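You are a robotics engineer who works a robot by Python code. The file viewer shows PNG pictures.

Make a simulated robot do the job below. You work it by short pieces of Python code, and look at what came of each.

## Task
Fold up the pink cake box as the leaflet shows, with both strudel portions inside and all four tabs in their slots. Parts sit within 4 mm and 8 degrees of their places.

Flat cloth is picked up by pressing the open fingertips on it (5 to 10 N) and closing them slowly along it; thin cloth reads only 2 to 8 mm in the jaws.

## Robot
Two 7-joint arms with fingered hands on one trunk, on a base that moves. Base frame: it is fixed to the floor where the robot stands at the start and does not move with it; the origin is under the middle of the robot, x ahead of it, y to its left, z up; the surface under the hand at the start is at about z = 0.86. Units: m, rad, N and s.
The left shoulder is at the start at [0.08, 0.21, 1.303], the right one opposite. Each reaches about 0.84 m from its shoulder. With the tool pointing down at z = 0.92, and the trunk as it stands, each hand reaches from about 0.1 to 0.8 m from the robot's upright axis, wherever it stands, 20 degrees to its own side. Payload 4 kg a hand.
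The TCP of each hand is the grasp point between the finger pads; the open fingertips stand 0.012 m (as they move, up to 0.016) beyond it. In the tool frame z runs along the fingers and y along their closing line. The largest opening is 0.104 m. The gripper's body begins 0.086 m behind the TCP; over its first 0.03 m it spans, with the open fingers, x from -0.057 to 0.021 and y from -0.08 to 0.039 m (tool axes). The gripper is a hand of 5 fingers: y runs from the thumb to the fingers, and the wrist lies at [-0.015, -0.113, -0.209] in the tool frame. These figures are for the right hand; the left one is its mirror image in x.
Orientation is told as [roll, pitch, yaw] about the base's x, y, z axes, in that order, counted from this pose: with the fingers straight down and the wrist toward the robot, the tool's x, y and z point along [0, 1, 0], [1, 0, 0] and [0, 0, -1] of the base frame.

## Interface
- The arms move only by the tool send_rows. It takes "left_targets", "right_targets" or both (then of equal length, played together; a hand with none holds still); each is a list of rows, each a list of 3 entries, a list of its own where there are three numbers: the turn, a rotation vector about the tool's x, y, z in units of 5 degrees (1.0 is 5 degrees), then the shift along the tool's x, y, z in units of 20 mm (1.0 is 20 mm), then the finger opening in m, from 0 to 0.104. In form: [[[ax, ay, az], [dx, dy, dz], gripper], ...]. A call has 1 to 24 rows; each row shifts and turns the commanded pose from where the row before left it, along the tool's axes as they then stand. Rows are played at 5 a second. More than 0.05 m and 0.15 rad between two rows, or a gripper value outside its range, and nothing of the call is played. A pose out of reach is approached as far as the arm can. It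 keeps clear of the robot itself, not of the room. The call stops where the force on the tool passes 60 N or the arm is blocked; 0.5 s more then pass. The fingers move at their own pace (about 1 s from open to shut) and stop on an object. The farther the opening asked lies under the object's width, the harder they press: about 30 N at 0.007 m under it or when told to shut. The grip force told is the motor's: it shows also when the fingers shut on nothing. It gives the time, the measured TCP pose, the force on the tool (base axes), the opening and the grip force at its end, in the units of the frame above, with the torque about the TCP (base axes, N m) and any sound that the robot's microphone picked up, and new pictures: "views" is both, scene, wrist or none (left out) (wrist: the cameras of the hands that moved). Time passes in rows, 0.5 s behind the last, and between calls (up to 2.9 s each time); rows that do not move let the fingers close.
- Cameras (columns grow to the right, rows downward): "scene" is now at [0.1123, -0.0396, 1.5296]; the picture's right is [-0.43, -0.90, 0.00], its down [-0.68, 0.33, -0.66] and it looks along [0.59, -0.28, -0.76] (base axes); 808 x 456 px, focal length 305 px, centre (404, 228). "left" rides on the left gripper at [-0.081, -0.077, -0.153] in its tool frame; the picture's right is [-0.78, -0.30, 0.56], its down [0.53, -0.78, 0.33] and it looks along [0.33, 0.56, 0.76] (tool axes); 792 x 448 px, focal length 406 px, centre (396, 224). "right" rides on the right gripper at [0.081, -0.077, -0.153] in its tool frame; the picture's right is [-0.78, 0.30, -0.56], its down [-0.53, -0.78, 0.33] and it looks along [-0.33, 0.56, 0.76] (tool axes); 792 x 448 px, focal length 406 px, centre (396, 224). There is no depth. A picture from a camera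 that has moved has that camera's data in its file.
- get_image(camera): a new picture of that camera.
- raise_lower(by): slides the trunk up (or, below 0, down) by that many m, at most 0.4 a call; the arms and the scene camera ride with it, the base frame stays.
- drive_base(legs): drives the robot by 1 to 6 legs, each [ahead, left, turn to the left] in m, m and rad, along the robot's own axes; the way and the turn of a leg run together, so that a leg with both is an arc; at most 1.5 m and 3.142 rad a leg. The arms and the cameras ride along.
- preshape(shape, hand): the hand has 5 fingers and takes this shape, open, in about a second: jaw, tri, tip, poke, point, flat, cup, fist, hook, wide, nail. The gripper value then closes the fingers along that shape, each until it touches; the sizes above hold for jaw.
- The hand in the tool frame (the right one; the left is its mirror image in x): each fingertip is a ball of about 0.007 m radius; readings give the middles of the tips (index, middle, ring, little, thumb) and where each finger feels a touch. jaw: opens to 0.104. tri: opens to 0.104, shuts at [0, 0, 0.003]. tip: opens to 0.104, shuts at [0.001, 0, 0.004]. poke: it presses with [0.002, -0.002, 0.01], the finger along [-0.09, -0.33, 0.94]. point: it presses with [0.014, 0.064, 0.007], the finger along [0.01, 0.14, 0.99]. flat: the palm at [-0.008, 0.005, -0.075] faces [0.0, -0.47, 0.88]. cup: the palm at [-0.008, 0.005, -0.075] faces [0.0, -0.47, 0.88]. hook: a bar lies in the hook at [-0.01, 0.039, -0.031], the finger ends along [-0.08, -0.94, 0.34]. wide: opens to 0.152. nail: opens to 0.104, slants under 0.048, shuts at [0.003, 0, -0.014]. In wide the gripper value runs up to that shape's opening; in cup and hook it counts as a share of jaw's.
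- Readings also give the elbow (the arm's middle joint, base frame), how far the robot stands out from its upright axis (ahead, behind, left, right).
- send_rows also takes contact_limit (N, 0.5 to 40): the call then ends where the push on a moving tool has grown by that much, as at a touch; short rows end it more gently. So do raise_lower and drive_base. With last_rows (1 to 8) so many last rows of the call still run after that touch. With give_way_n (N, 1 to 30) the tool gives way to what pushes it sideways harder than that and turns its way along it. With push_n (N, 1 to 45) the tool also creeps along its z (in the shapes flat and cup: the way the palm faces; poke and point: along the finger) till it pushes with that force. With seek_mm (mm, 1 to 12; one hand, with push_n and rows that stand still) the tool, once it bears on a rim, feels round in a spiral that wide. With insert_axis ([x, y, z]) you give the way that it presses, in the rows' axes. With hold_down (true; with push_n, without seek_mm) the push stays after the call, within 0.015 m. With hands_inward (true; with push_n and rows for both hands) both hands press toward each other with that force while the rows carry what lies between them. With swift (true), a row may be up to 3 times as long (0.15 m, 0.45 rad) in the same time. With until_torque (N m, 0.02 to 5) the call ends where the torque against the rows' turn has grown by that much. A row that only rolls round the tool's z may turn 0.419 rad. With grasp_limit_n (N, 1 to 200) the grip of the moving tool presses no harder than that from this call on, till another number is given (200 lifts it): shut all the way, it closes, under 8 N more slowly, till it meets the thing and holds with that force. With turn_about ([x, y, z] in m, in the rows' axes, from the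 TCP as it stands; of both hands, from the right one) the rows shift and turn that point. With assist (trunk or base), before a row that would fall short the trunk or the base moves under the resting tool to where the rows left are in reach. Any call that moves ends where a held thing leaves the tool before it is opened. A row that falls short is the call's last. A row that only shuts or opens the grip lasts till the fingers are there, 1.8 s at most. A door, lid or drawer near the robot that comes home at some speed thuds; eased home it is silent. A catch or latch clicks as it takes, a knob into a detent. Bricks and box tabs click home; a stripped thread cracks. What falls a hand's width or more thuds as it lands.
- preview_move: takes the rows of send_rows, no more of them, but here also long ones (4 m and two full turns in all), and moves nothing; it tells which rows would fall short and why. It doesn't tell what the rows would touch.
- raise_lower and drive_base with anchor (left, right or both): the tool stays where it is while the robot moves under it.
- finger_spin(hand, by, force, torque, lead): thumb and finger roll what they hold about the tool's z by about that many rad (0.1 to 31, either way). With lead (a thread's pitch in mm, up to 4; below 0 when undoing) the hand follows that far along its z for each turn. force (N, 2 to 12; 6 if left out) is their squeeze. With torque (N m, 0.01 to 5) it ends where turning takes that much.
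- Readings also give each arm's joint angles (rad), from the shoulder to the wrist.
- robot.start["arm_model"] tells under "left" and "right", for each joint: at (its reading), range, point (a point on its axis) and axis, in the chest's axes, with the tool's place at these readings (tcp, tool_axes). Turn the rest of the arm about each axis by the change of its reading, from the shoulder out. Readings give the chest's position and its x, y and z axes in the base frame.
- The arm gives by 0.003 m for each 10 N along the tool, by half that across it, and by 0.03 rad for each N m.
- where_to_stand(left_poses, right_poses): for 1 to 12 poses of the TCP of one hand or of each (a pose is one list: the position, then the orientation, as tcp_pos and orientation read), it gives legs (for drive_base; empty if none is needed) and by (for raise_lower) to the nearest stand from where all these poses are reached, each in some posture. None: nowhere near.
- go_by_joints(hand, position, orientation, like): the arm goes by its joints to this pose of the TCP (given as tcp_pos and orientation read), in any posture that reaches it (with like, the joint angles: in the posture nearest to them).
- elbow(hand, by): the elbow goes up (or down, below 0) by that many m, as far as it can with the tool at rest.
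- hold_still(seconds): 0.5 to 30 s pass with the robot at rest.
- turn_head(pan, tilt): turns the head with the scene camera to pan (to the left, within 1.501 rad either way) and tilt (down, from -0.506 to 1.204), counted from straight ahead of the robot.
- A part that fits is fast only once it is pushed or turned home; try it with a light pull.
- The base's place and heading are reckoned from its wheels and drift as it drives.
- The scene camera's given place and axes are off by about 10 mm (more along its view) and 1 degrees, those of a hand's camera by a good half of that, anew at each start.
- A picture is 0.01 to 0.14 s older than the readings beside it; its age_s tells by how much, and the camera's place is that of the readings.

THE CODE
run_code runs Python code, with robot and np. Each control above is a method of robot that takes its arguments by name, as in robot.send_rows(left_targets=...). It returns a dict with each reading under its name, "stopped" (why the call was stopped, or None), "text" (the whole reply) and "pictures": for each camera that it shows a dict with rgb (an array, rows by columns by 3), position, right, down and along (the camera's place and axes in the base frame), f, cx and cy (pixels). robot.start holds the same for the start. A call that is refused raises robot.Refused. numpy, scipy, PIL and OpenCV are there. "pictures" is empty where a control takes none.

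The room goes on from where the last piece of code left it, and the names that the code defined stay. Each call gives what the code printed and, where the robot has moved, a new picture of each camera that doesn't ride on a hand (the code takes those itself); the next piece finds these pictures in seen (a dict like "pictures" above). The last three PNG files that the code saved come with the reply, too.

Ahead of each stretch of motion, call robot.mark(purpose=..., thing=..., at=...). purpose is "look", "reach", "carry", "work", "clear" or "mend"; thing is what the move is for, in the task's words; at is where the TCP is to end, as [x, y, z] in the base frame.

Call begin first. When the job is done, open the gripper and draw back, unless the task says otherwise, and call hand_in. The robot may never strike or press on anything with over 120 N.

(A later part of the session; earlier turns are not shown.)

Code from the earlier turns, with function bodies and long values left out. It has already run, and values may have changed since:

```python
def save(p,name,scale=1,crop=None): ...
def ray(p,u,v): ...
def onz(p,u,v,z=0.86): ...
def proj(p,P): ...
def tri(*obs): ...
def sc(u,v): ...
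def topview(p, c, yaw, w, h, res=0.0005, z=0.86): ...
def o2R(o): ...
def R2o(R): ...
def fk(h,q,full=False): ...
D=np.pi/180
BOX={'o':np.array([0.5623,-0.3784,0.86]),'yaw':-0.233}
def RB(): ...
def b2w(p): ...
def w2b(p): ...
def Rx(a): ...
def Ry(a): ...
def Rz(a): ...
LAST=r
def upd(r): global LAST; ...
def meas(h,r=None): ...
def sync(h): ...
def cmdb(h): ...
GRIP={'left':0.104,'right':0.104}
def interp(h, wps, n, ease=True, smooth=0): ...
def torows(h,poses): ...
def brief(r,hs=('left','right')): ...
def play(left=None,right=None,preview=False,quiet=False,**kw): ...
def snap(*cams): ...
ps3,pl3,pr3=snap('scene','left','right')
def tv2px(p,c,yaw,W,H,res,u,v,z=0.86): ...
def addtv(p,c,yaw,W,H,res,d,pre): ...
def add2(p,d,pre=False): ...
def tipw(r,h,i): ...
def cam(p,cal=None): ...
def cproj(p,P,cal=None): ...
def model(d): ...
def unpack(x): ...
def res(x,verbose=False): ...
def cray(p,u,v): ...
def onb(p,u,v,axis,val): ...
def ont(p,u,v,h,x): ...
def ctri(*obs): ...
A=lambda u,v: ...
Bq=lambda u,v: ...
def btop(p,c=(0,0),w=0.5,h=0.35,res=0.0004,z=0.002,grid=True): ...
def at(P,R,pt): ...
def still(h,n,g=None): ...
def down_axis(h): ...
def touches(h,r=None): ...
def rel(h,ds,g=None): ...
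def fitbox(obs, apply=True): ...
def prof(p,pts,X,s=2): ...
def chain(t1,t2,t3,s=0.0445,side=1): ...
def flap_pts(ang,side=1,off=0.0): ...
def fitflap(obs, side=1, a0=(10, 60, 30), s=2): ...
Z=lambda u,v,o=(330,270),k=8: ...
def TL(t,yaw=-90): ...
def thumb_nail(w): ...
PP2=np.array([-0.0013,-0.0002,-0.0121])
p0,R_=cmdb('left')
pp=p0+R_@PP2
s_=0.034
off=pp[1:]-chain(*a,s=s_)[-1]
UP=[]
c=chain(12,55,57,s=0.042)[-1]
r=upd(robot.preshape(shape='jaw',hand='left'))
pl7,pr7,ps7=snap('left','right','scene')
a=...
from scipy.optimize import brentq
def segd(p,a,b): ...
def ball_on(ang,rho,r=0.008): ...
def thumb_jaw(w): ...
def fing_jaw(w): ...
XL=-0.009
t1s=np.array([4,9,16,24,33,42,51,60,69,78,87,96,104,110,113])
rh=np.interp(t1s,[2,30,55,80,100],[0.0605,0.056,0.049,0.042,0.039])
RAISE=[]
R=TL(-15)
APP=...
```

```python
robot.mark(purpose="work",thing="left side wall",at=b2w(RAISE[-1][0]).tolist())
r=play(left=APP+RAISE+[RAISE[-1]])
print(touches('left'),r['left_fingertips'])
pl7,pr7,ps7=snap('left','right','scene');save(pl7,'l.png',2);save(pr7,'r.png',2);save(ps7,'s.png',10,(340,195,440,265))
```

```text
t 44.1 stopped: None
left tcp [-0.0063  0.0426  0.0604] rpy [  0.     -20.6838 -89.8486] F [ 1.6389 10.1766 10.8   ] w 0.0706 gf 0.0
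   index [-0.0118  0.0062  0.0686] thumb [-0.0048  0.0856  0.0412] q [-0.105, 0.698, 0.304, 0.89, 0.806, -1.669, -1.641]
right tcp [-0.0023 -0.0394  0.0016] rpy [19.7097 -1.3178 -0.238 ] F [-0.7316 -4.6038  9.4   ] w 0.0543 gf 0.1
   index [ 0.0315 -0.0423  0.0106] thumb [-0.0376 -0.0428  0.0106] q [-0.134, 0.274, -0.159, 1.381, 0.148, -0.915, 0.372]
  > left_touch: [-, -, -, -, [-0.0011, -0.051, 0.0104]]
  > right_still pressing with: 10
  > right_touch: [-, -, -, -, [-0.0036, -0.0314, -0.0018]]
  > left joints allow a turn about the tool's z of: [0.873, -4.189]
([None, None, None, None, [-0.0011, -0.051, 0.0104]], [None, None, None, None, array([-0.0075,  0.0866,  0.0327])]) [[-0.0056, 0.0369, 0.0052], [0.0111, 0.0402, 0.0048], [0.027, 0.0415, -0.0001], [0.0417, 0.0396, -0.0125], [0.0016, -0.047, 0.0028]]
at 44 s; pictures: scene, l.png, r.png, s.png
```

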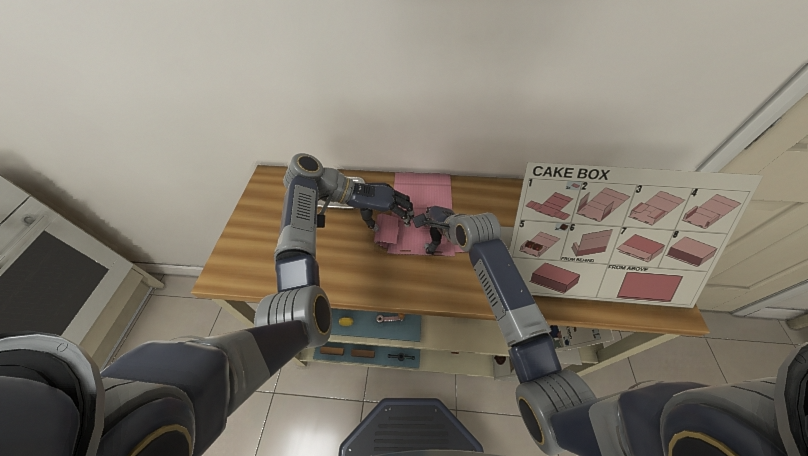

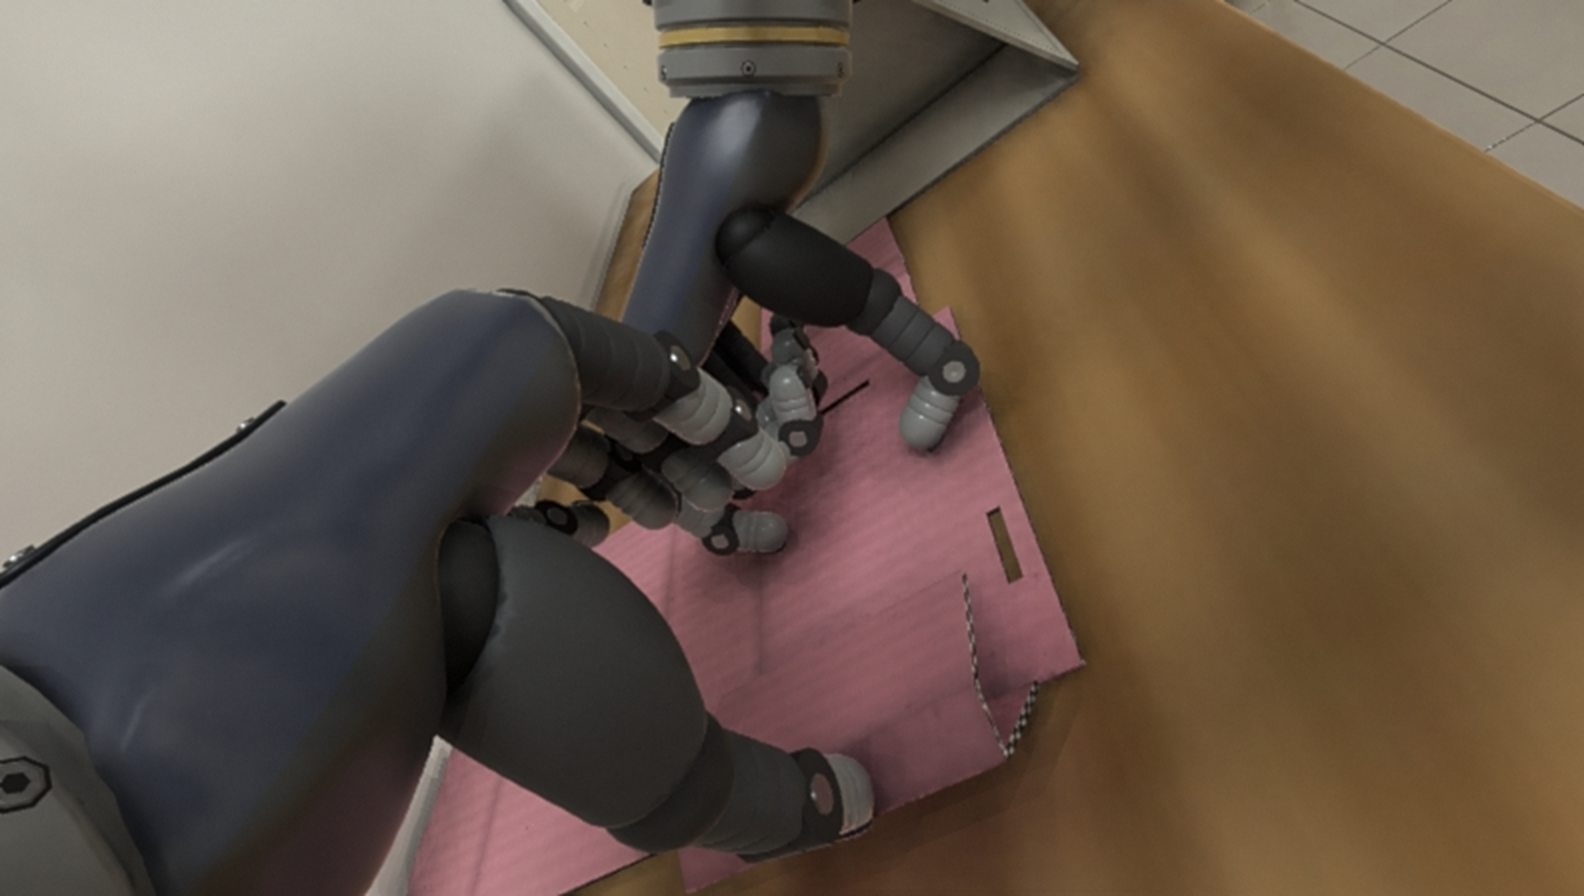

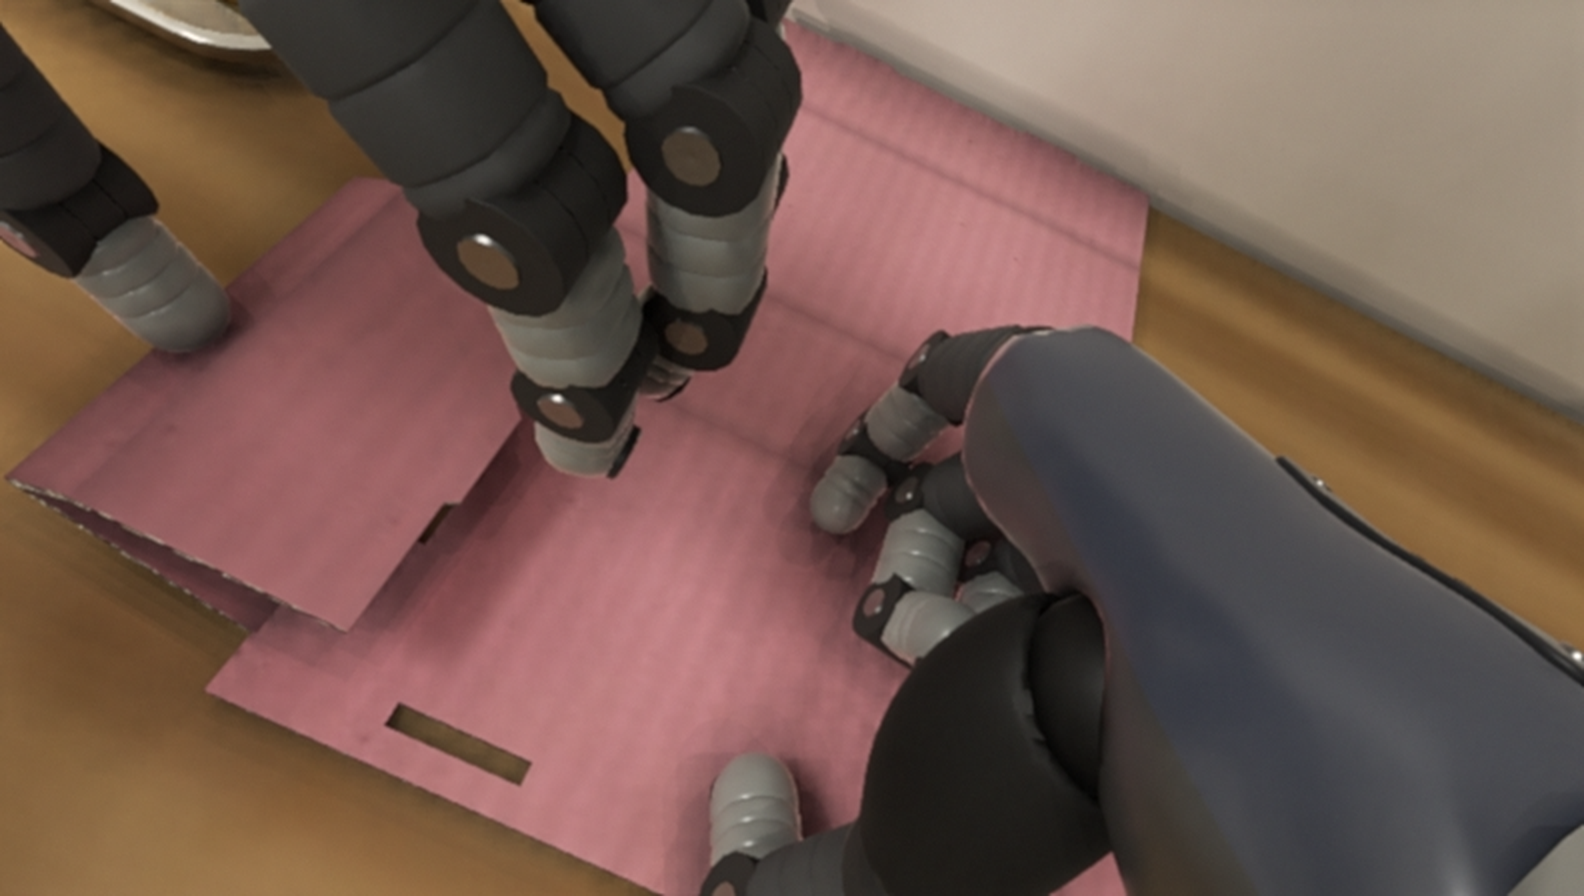

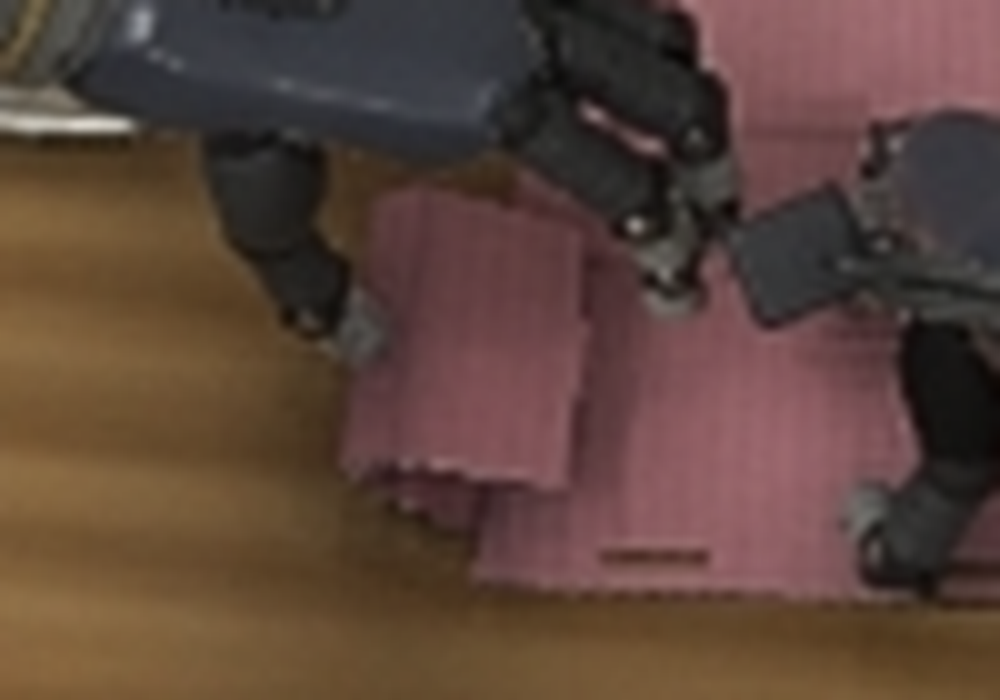

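```python
O_old=BOX['o'].copy();Y_old=BOX['yaw']
fitbox([(pr7,'FL',205,690),(pr7,'SFL',459,744),(pr7,'TR',1149,195),(pl7,'FL',1085,662),(pl7,'SFL',1005,545),(pl7,'FR',949,307),(pl7,'RRF',925,316)])
a=fitflap([(pl7,[('FL',1085,662),('LRF',1037,681),('SFL',1005,545),('FR',949,307),('c2f',1008,754),('c3f',978,692),('ef',965,573)]),(pr7,[('FL',205,690),('SFL',459,744),('LRF',250,633),('TR',1149,195),('c2f',8,479),('c2b',352,179),('ef',344,629)])],a0=(45,100,50))
brief(LAST)
for p,uvs in ((ps3,[(515.5,160.5),(749,173.5),(684,305)]),(ps7,[(527.5,162.5),(762,175),(695,305.5)])):
    print([onb(p,*uv,2,z).round(3) for uv,z in zip(uvs,(0.25,0.25,0))])
save(ps7,'s.png',4,(480,140,808,330));save(ps3,'s2.png',4,(480,140,808,330))
```

```text
shift [-0.0012 -0.0282  0.    ] dyaw -2.887363429919826 res [-0.2 -0.1  0.5  0.2  1.6 -0.5  0.7  0.2  1.  -0.6 -0.1 -0.3 -0.2  3.4]
angles [ 43.  103.9  53.2] +- [0.4 1.5 1.5] cost 42.7 shifts [array([ 0.0008, -0.0014, -0.0011]), array([0.0003, 0.0004, 0.0001])]
[[0.084, 0.001], [0.1166, 0.0313], [0.1042, 0.0394], [0.0624, 0.0241]]
t 44.1 stopped: None
left tcp [-0.0086  0.0704  0.0604] rpy [  0.     -20.6838 -86.9612] F [ 1.1242 10.2463 10.8   ] w 0.0706 gf 0.0
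   index [-0.0123  0.0338  0.0686] thumb [-0.0093  0.1134  0.0412] q [-0.105, 0.698, 0.304, 0.89, 0.806, -1.669, -1.641]
right tcp [-0.0005 -0.0113  0.0016] rpy [19.7097 -1.3178  2.6494] F [-0.4988 -4.6348  9.4   ] w 0.0543 gf 0.1
   index [ 0.0334 -0.0124  0.0106] thumb [-0.0356 -0.0164  0.0106] q [-0.134, 0.274, -0.159, 1.381, 0.148, -0.915, 0.372]
  > left_touch: [-, -, -, -, [-0.0011, -0.051, 0.0104]]
  > right_still pressing with: 10
  > right_touch: [-, -, -, -, [-0.0036, -0.0314, -0.0018]]
  > left joints allow a turn about the tool's z of: [0.873, -4.189]
[array([ 0.021, -0.175,  0.25 ]), array([ 0.004, -0.603,  0.25 ]), array([-0.155, -0.59 ,  0.   ])]
[array([ 0.015, -0.197,  0.25 ]), array([-0.   , -0.626,  0.25 ]), array([-0.157, -0.614,  0.   ])]
at 44 s; pictures: s.png, s2.png
```

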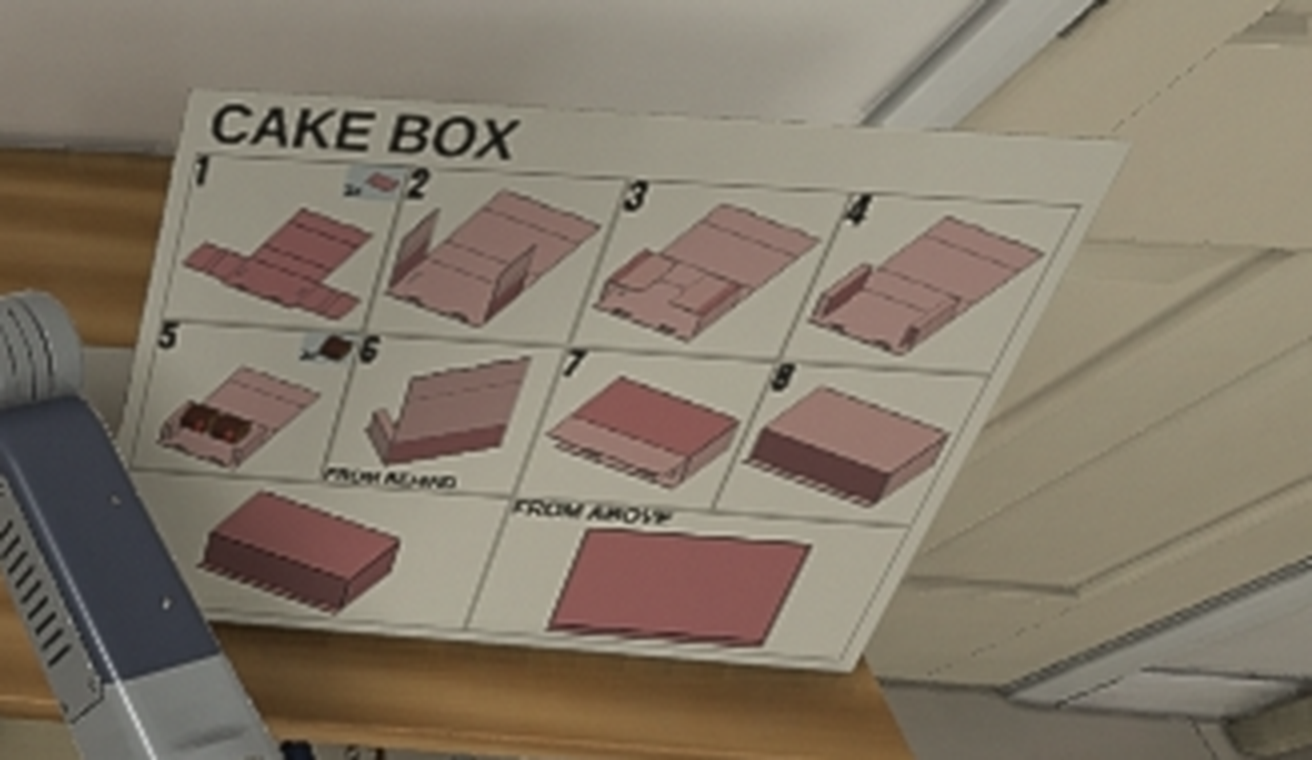

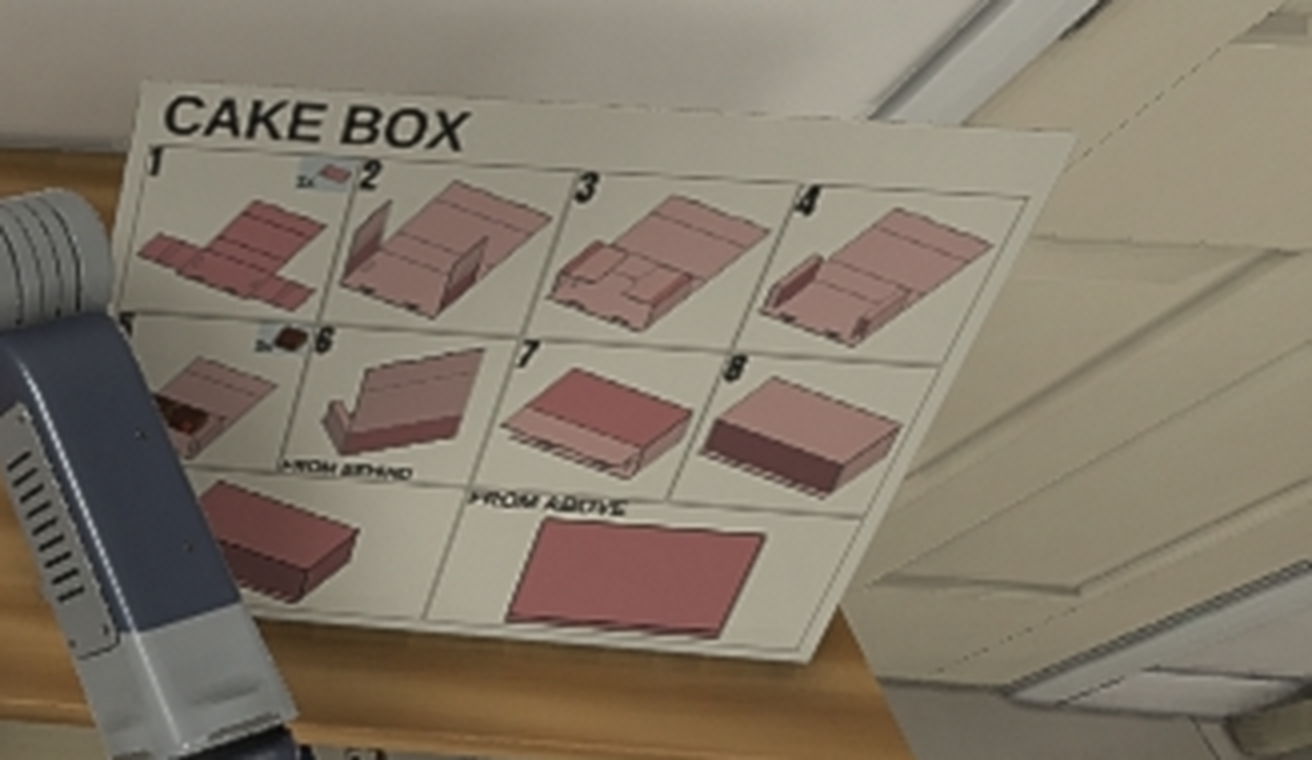

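```python
XL=-0.009
R1=TL(-24);R2=TL(-30);R3=TL(-35)
wp=[(at([XL,0.124,0.049],R1,thumb_jaw(0.07)),R1,0.07),(at([XL,0.142,0.040],R2,thumb_jaw(0.065)),R2,0.065),(at([XL,0.142,0.0135],R3,thumb_jaw(0.06)),R3,0.06)]
robot.mark(purpose="mend",thing="left side wall",at=b2w(wp[-1][0]).tolist())
r=play(left=interp('left',wp,9,smooth=1))
print(touches('left'),r['left_fingertips'])
pl7,pr7,ps7=snap('left','right','scene');save(pl7,'l.png',2);save(pr7,'r.png',2);save(ps7,'s.png',10,(340,195,440,265))
```

```text
t 46.4 stopped: None
left tcp [-0.0087  0.1123  0.0362] rpy [ -0.2292 -35.5234 -89.7687] F [-1.189  -0.5625 -0.3   ] w 0.0581 gf 0.1
   index [-0.015   0.0826  0.0534] thumb [-0.0091  0.1401  0.0124] q [0.105, 0.827, 0.356, 0.417, 0.901, -1.733, -1.993]
right tcp [-0.0009 -0.0111  0.0012] rpy [19.9962 -1.3751  2.4775] F [-0.4736 -1.9146  9.5   ] w 0.0539 gf 0.0
   index [ 0.033  -0.0125  0.0103] thumb [-0.034  -0.0165  0.0117] q [-0.136, 0.271, -0.159, 1.384, 0.147, -0.913, 0.375]
  > right_still pressing with: 10
  > right_touch: [[-0.0047, 0.0318, -0.0018], -, -, -, [-0.0045, -0.0312, -0.0029]]
  > left joints allow a turn about the tool's z of: [0.175, -4.189]
(None, None) [[-0.0064, 0.0342, 0.0033], [0.0109, 0.037, 0.0044], [0.028, 0.0386, 0.0], [0.0434, 0.0404, -0.0134], [-0.0003, -0.0364, 0.0032]]
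at 46 s; pictures: scene, l.png, r.png, s.png
```

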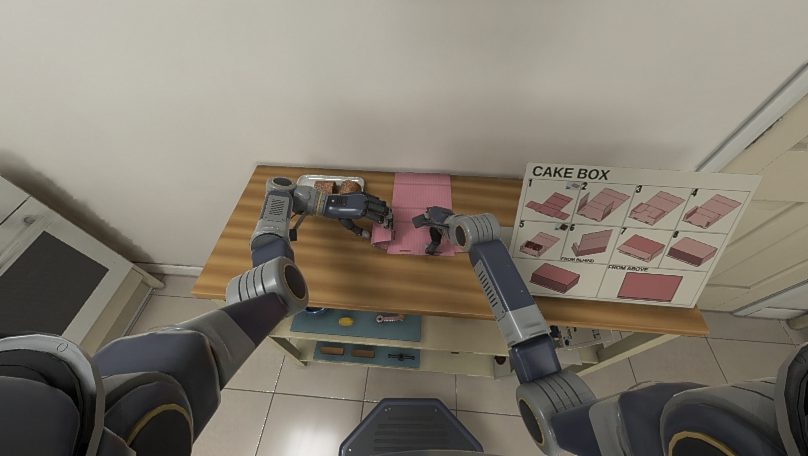

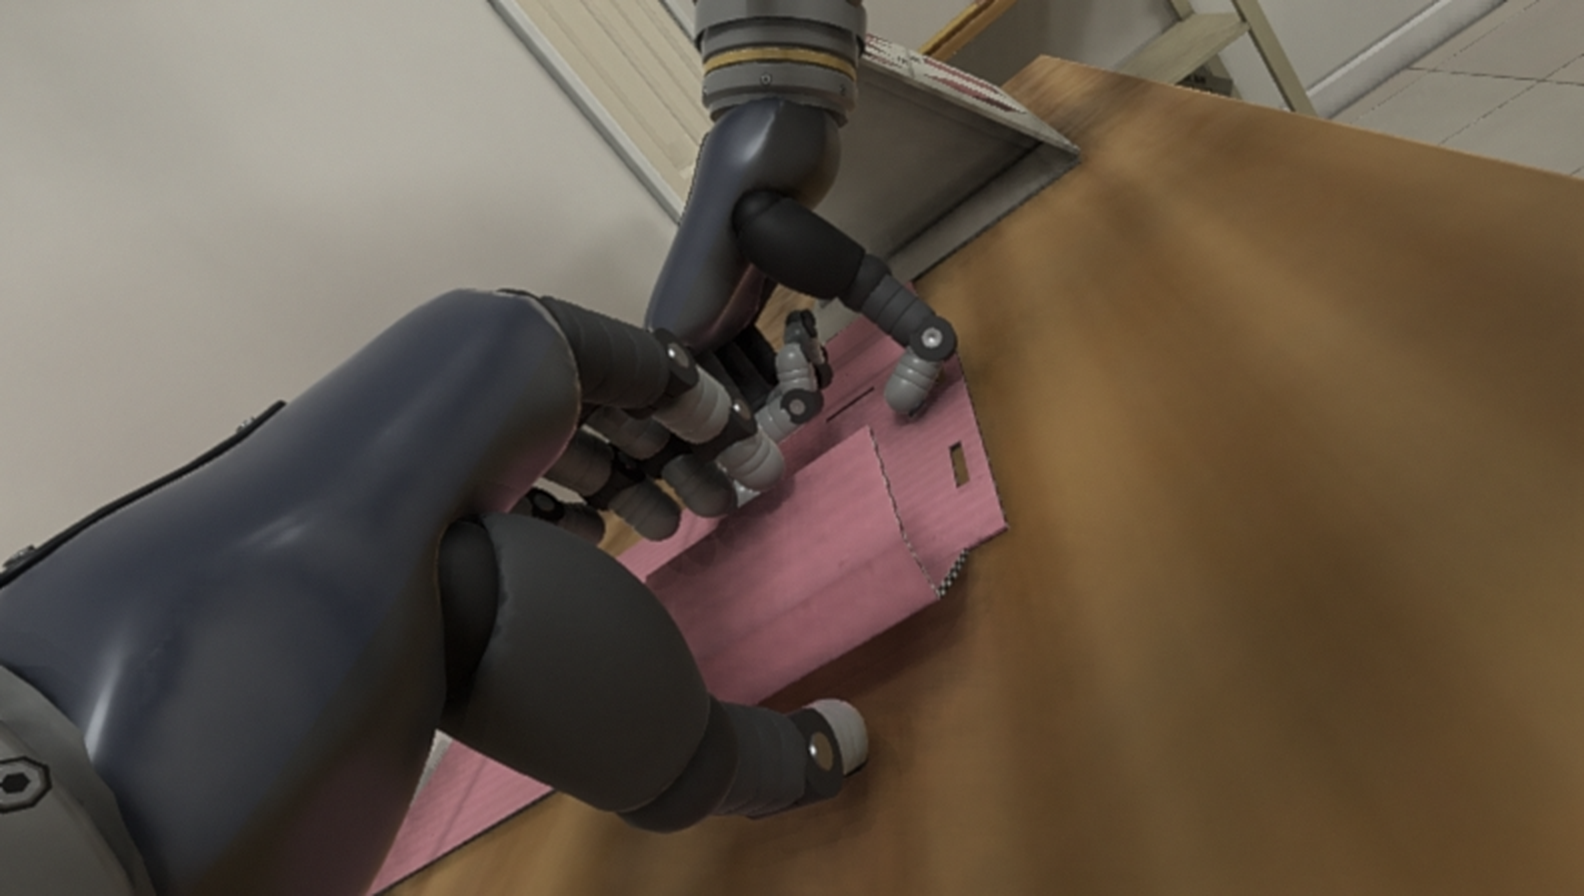

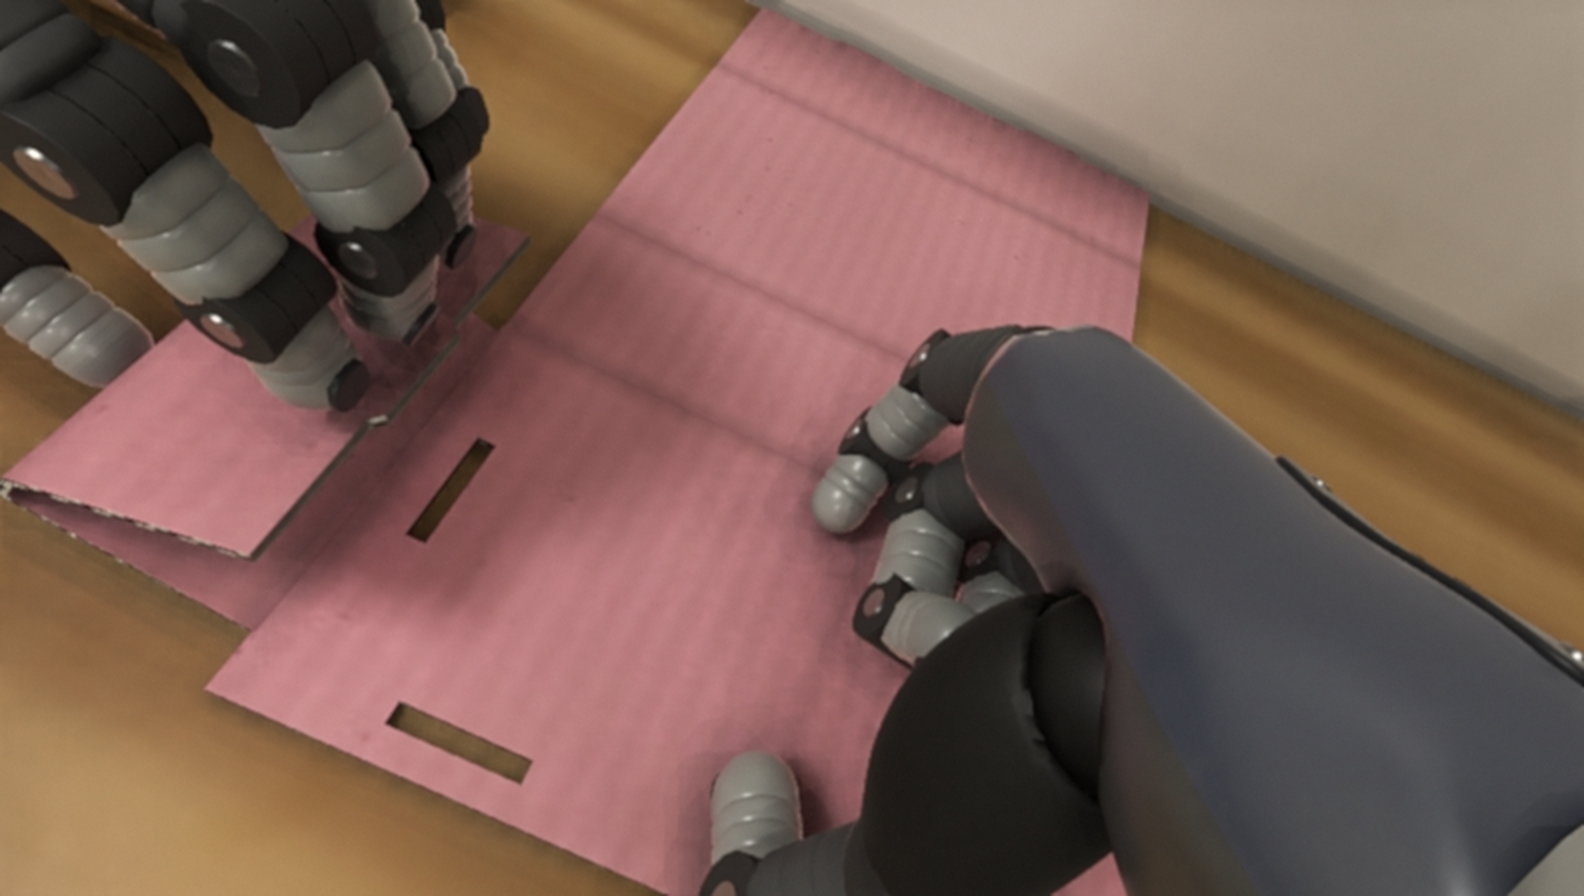

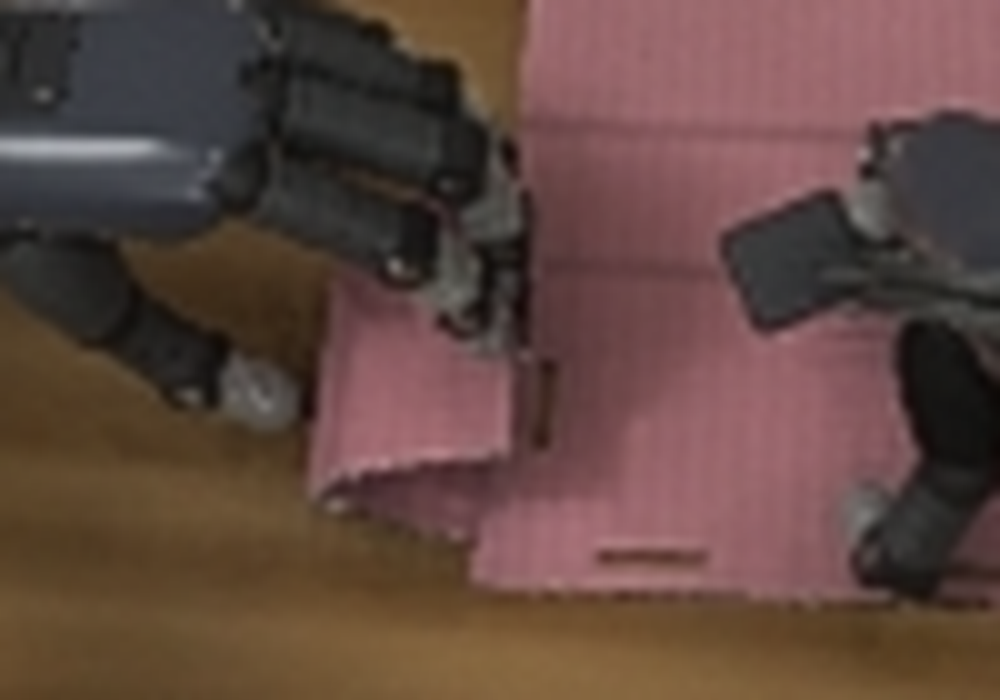

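```python
a=fitflap([(pl7,[('FL',1006,526),('LRF',968,547),('SFL',959,465),('SR',851,404),('c2f',940,596),('c3f',915,562),('ef',869,427)]),(pr7,[('FL',205,688),('SFL',459,743),('SL',450,490),('LRF',250,631),('TR',1149,195),('c2f',4,495),('ef',252,557),('eb',530,237)])],a0=(20,90,50))
save(pl7,'l.png',10,(410,200,520,320))
```

```text
angles [ 22.1 105.   35.9] +- [0.4 2.  2.6] cost 116.3 shifts [array([ 0.0013, -0.0035, -0.0023]), array([ 0.0002,  0.0009, -0.0015])]
[[0.084, 0.001], [0.1252, 0.0177], [0.1164, 0.0295], [0.0738, 0.0425]]
at 46 s; pictures: l.png
```

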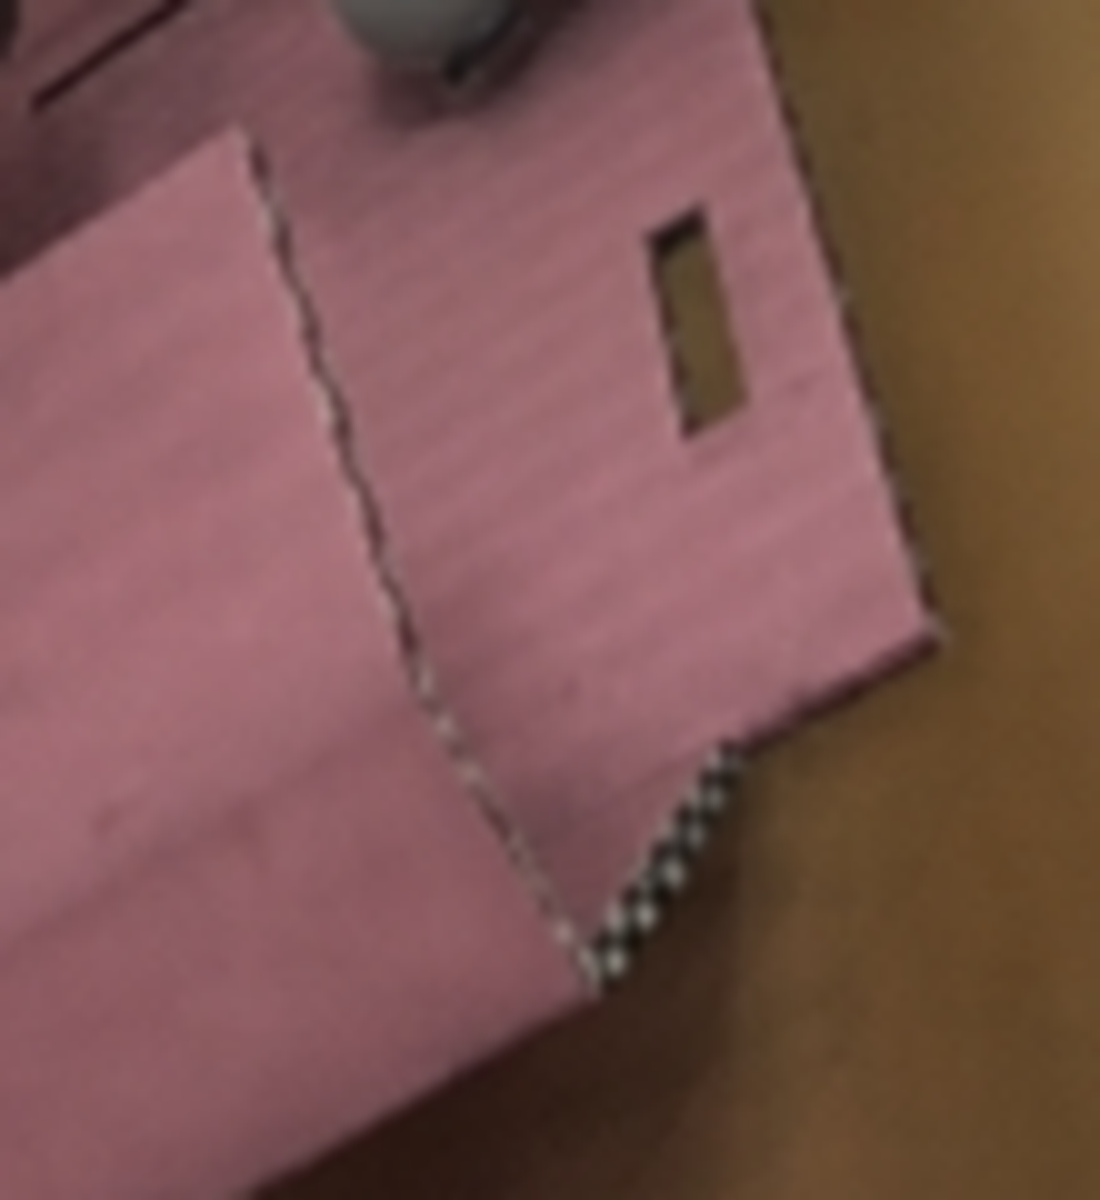

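```python
a=fitflap([(pl7,[('FL',1006,526),('LRF',968,547),('SFL',959,465),('SR',851,404),('c2f',939,596),('c3f',906,538),('ef',869,427)]),(pr7,[('FL',205,688),('SFL',459,743),('SL',450,490),('LRF',250,631),('TR',1149,195),('c2f',4,495),('ef',252,557),('eb',530,237)])],a0=(20,90,50))
def thumb_jaw(w): return np.array([0,-(w/2+0.0072),0.003])
sync('left')
tb=[XL,0.1335,0.0125]
SQ=[(at([XL,0.139,0.0125],TL(-35),thumb_jaw(0.068)),TL(-35),0.068),(at([XL,0.138,0.0125],TL(-33),thumb_jaw(0.074)),TL(-33),0.074),
    (at([XL,0.136,0.0125],TL(-29),thumb_jaw(0.074)),TL(-29),0.074),(at([XL,0.135,0.0125],TL(-27),thumb_jaw(0.070)),TL(-27),0.070)]
for w in (0.065,0.060,0.056,0.052,0.048,0.045):
    SQ.append((at(tb if w>0.058 else [XL,0.1328,0.0128],TL(-27),thumb_jaw(max(w,0.047))),TL(-27),w))
robot.mark(purpose="mend",thing="left side flap",at=b2w(SQ[-1][0]).tolist())
r=play(left=SQ,grasp_limit_n=14)
print(touches('left'),r['left_fingertips'])
pl7,pr7,ps7=snap('left','right','scene');save(pl7,'l.png',2);save(pr7,'r.png',2);save(ps7,'s.png',10,(340,195,440,265))
```

```text
angles [25.1 92.2 50.5] +- [0.5 1.8 2.1] cost 11.9 shifts [array([ 0.0006, -0.0006, -0.0009]), array([ 0.0002,  0.0008, -0.0015])]
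[[0.084, 0.001], [0.1243, 0.0199], [0.1175, 0.033], [0.074, 0.0423]]
t 49.2 stopped: None
left tcp [-0.0079  0.1052  0.0279] rpy [  0.3438 -26.7571 -90.0552] F [-2.6837 -0.7986  0.    ] w 0.0387 gf 2.7
   index [-0.0142  0.0811  0.0352] thumb [-0.007   0.1275  0.0122] q [0.038, 0.77, 0.314, 0.592, 0.841, -1.693, -1.899]
right tcp [-0.0006 -0.0107  0.0017] rpy [19.9962 -1.3751  2.4775] F [-0.7794 -1.5883 10.6   ] w 0.0542 gf 0.1
   index [ 0.0346 -0.0124  0.0112] thumb [-0.0348 -0.0171  0.0102] q [-0.138, 0.272, -0.159, 1.382, 0.147, -0.915, 0.377]
  > left_touch: [[-0.0028, 0.0251, -0.004], -, -, [0.0424, 0.0236, -0.0071], [-0.0004, -0.0214, 0.0005]]
  > right_still pressing with: 10
  > right_touch: [-, -, -, -, [-0.0033, -0.0306, -0.0026]]
  > left joints allow a turn about the tool's z of: [0.349, -4.189]
([[-0.0028, 0.0251, -0.004], None, None, [0.0424, 0.0236, -0.0071], [-0.0004, -0.0214, 0.0005]], [array([-0.0108,  0.0846,  0.0428]), None, None, array([0.0344, 0.0874, 0.0451]), array([-0.0083,  0.1241,  0.0178])]) [[-0.0063, 0.0248, 0.0043], [0.0109, 0.0274, 0.0035], [0.027, 0.0287, 0.0002], [0.0432, 0.0254, -0.0124], [0.0009, -0.027, 0.004]]
at 49 s; pictures: scene, l.png, r.png, s.png
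```

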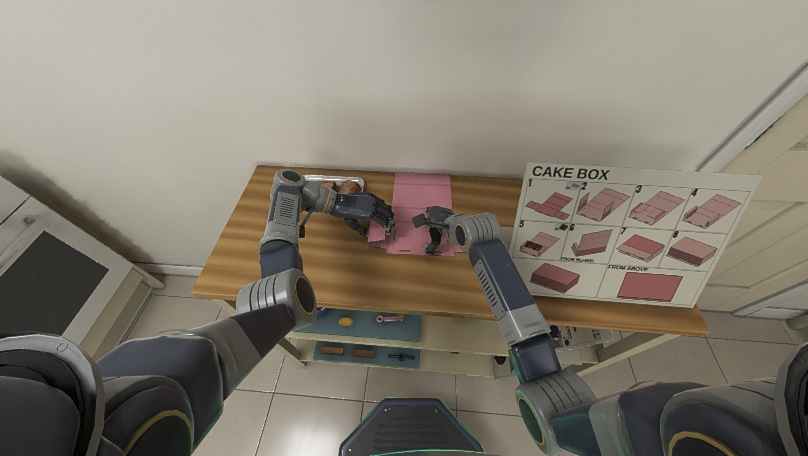

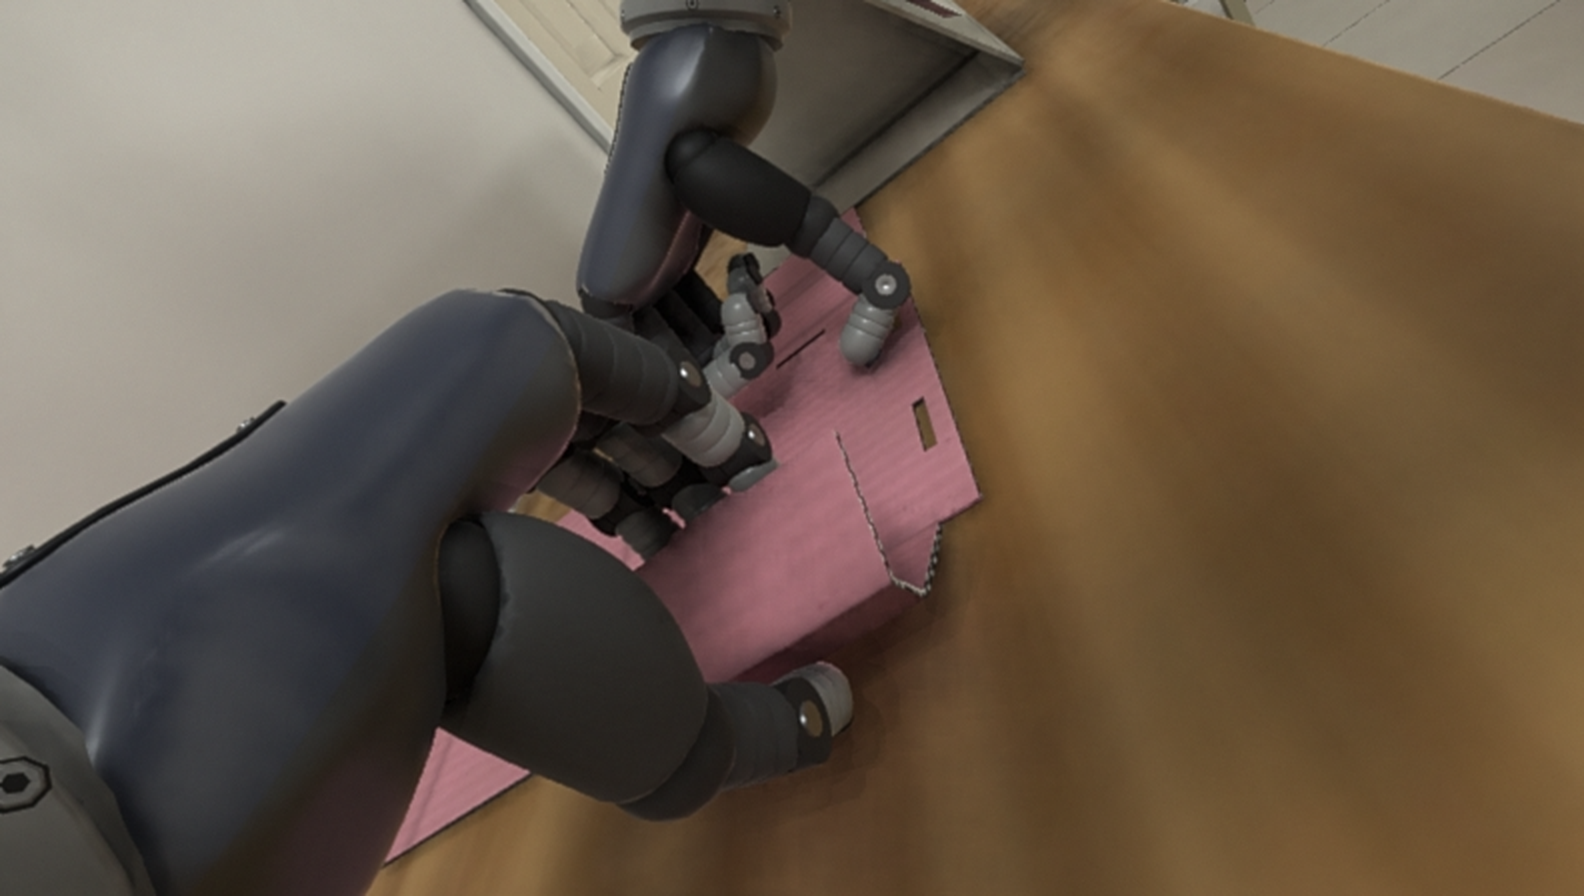

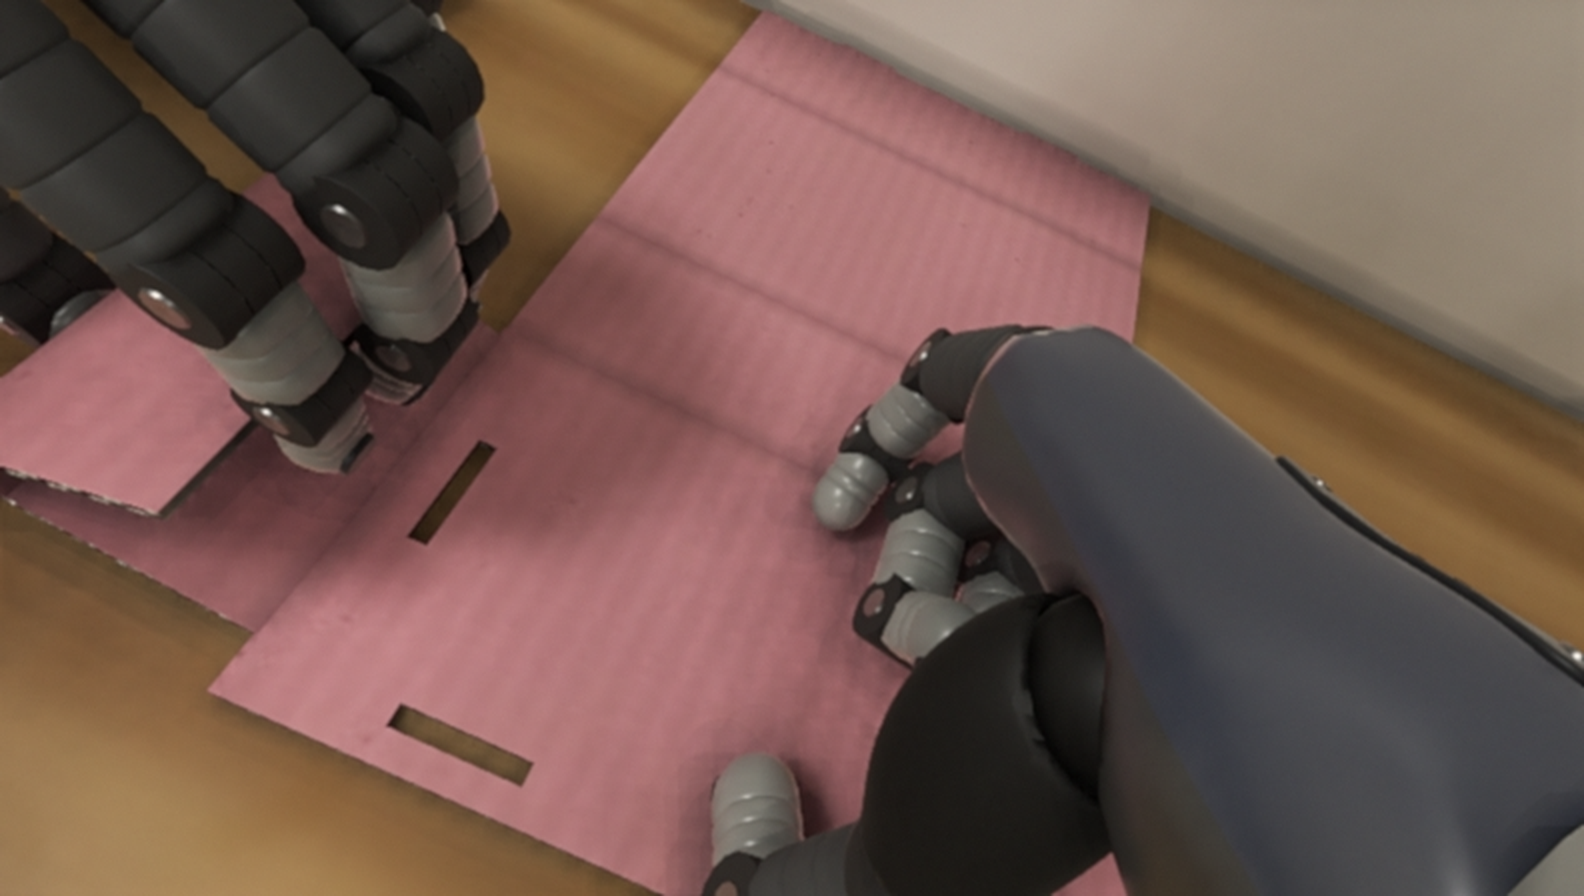

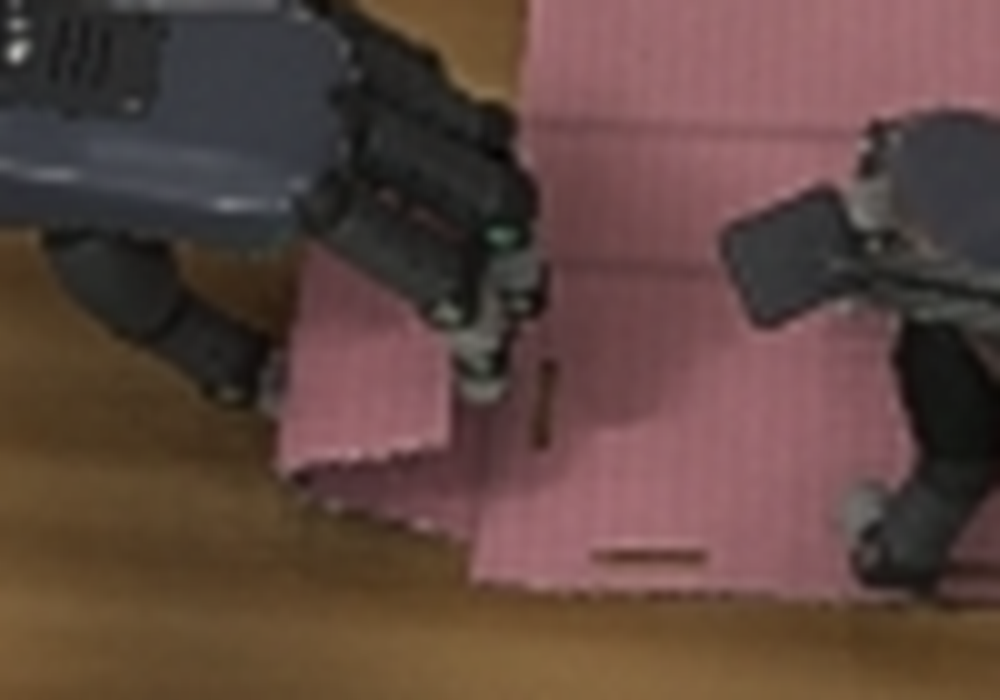

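```python
a=fitflap([(pl7,[('FL',981,495),('LRF',940,521),('SFL',924,424),('SR',801,349),('c2f',922,593),('c3f',894,581),('ef',837,432)]),(pr7,[('FL',207,690),('SFL',460,745),('SL',452,493),('LRF',252,633),('TR',1150,197),('ef',161,516)])],a0=(20,60,90))
```

```text
angles [ 24.6  34.1 107.3] +- [0.5 1.6 1.6] cost 11.8 shifts [array([0.0003, 0.0002, 0.0005]), array([ 0.0008, -0.0002, -0.0011])]
[[0.084, 0.001], [0.1244, 0.0196], [0.1321, 0.0321], [0.0889, 0.0428]]
at 49 s; pictures: none, as the robot has not moved
```

```python
sync('left')
def wall_ball(t1,rho,side=1):
    d=np.array([np.cos(t1*D),np.sin(t1*D)]);n=np.array([np.sin(t1*D),-np.cos(t1*D)])
    b=np.array([0.084,0.001])+rho*d+0.008*n;b[0]*=side;return b
RAISE=[(at([XL,0.1285,0.0125],TL(-27),thumb_jaw(0.048)),TL(-27),0.052),(at([XL,0.128,0.013],TL(-27),thumb_jaw(0.058)),TL(-27),0.06)]
for t in (30,37,45,53,61,69,77,84,91,96,99):
    rho=np.interp(t,[25,50,75,95,99],[0.0445,0.042,0.036,0.029,0.028]);tl=np.interp(t,[25,50,80,99],[-27,-25,-15,-5]);w=np.interp(t,[0,70,99],[0.06,0.06,0.044])
    b=wall_ball(t,rho);RAISE.append((at([XL,*b],TL(tl),thumb_jaw(w)),TL(tl),w));print(t,b,(RAISE[-1][0]+TL(tl)@fing_jaw(w))[1:],chain(t,59,82)[-1])
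robot.mark(purpose="work",thing="left side wall",at=b2w(RAISE[-1][0]).tolist())
r=play(left=RAISE,contact_limit=5)
print(touches('left'),r['left_fingertips'])
pl7,pr7,ps7=snap('left','right','scene');save(pl7,'l.png',2);save(pr7,'r.png',2);save(ps7,'s.png',10,(350,195,450,265))
```

```text
30 [0.1261 0.0161] [0.0593 0.0484] [0.0788 0.0449]
37 [0.1234 0.0207] [0.0563 0.0523] [0.0735 0.044 ]
45 [0.1197 0.0254] [0.0523 0.0563] [0.0677 0.0421]
53 [0.1152 0.0292] [0.047  0.0584] [0.0621 0.0394]
61 [0.1101 0.0315] [0.0406 0.0576] [0.057 0.036]
69 [0.1049 0.0331] [0.0343 0.0559] [0.0524 0.0319]
77 [0.0997 0.0336] [0.0318 0.052 ] [0.0484 0.0272]
84 [0.0954 0.0328] [0.0304 0.0467] [0.0454 0.0226]
91 [0.0915 0.0315] [0.0295 0.0406] [0.0431 0.0178]
96 [0.089  0.0304] [0.0294 0.0363] [0.0418 0.0141]
99 [0.0875 0.0299] [0.0295 0.034 ] [0.0412 0.0119]
t 52.6 stopped: None
left tcp [-0.0093  0.0605  0.0355] rpy [ -0.4011  -5.3858 -89.9979] F [-0.583   0.5568  0.5   ] w 0.0401 gf 0.0
   index [-0.0151  0.035   0.0347] thumb [-0.0096  0.0829  0.0315] q [-0.162, 0.723, 0.168, 0.89, 0.628, -1.607, -1.553]
right tcp [-0.0005 -0.011   0.0017] rpy [20.0535 -1.2032  2.4775] F [ 0.1015 -1.7435 10.8   ] w 0.0543 gf 0.1
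   index [ 0.0347 -0.0127  0.0111] thumb [-0.0347 -0.0174  0.0103] q [-0.136, 0.272, -0.159, 1.382, 0.147, -0.916, 0.375]
  > left_touch: [-, -, -, -, [0.0001, -0.016, 0.0052]]
  > right_still pressing with: 10
  > right_touch: [-, -, -, -, [-0.0036, -0.0312, -0.0026]]
  > left joints allow a turn about the tool's z of: [0.698, -3.665]
([None, None, None, None, [0.0001, -0.016, 0.0052]], [None, None, None, None, array([-0.0093,  0.076 ,  0.0288])]) [[-0.0057, 0.0253, 0.0032], [0.0109, 0.0291, 0.0027], [0.027, 0.0287, 0.0002], [0.0432, 0.0299, -0.0116], [-0.0002, -0.0227, 0.0019]]
at 53 s; pictures: scene, l.png, r.png, s.png
```

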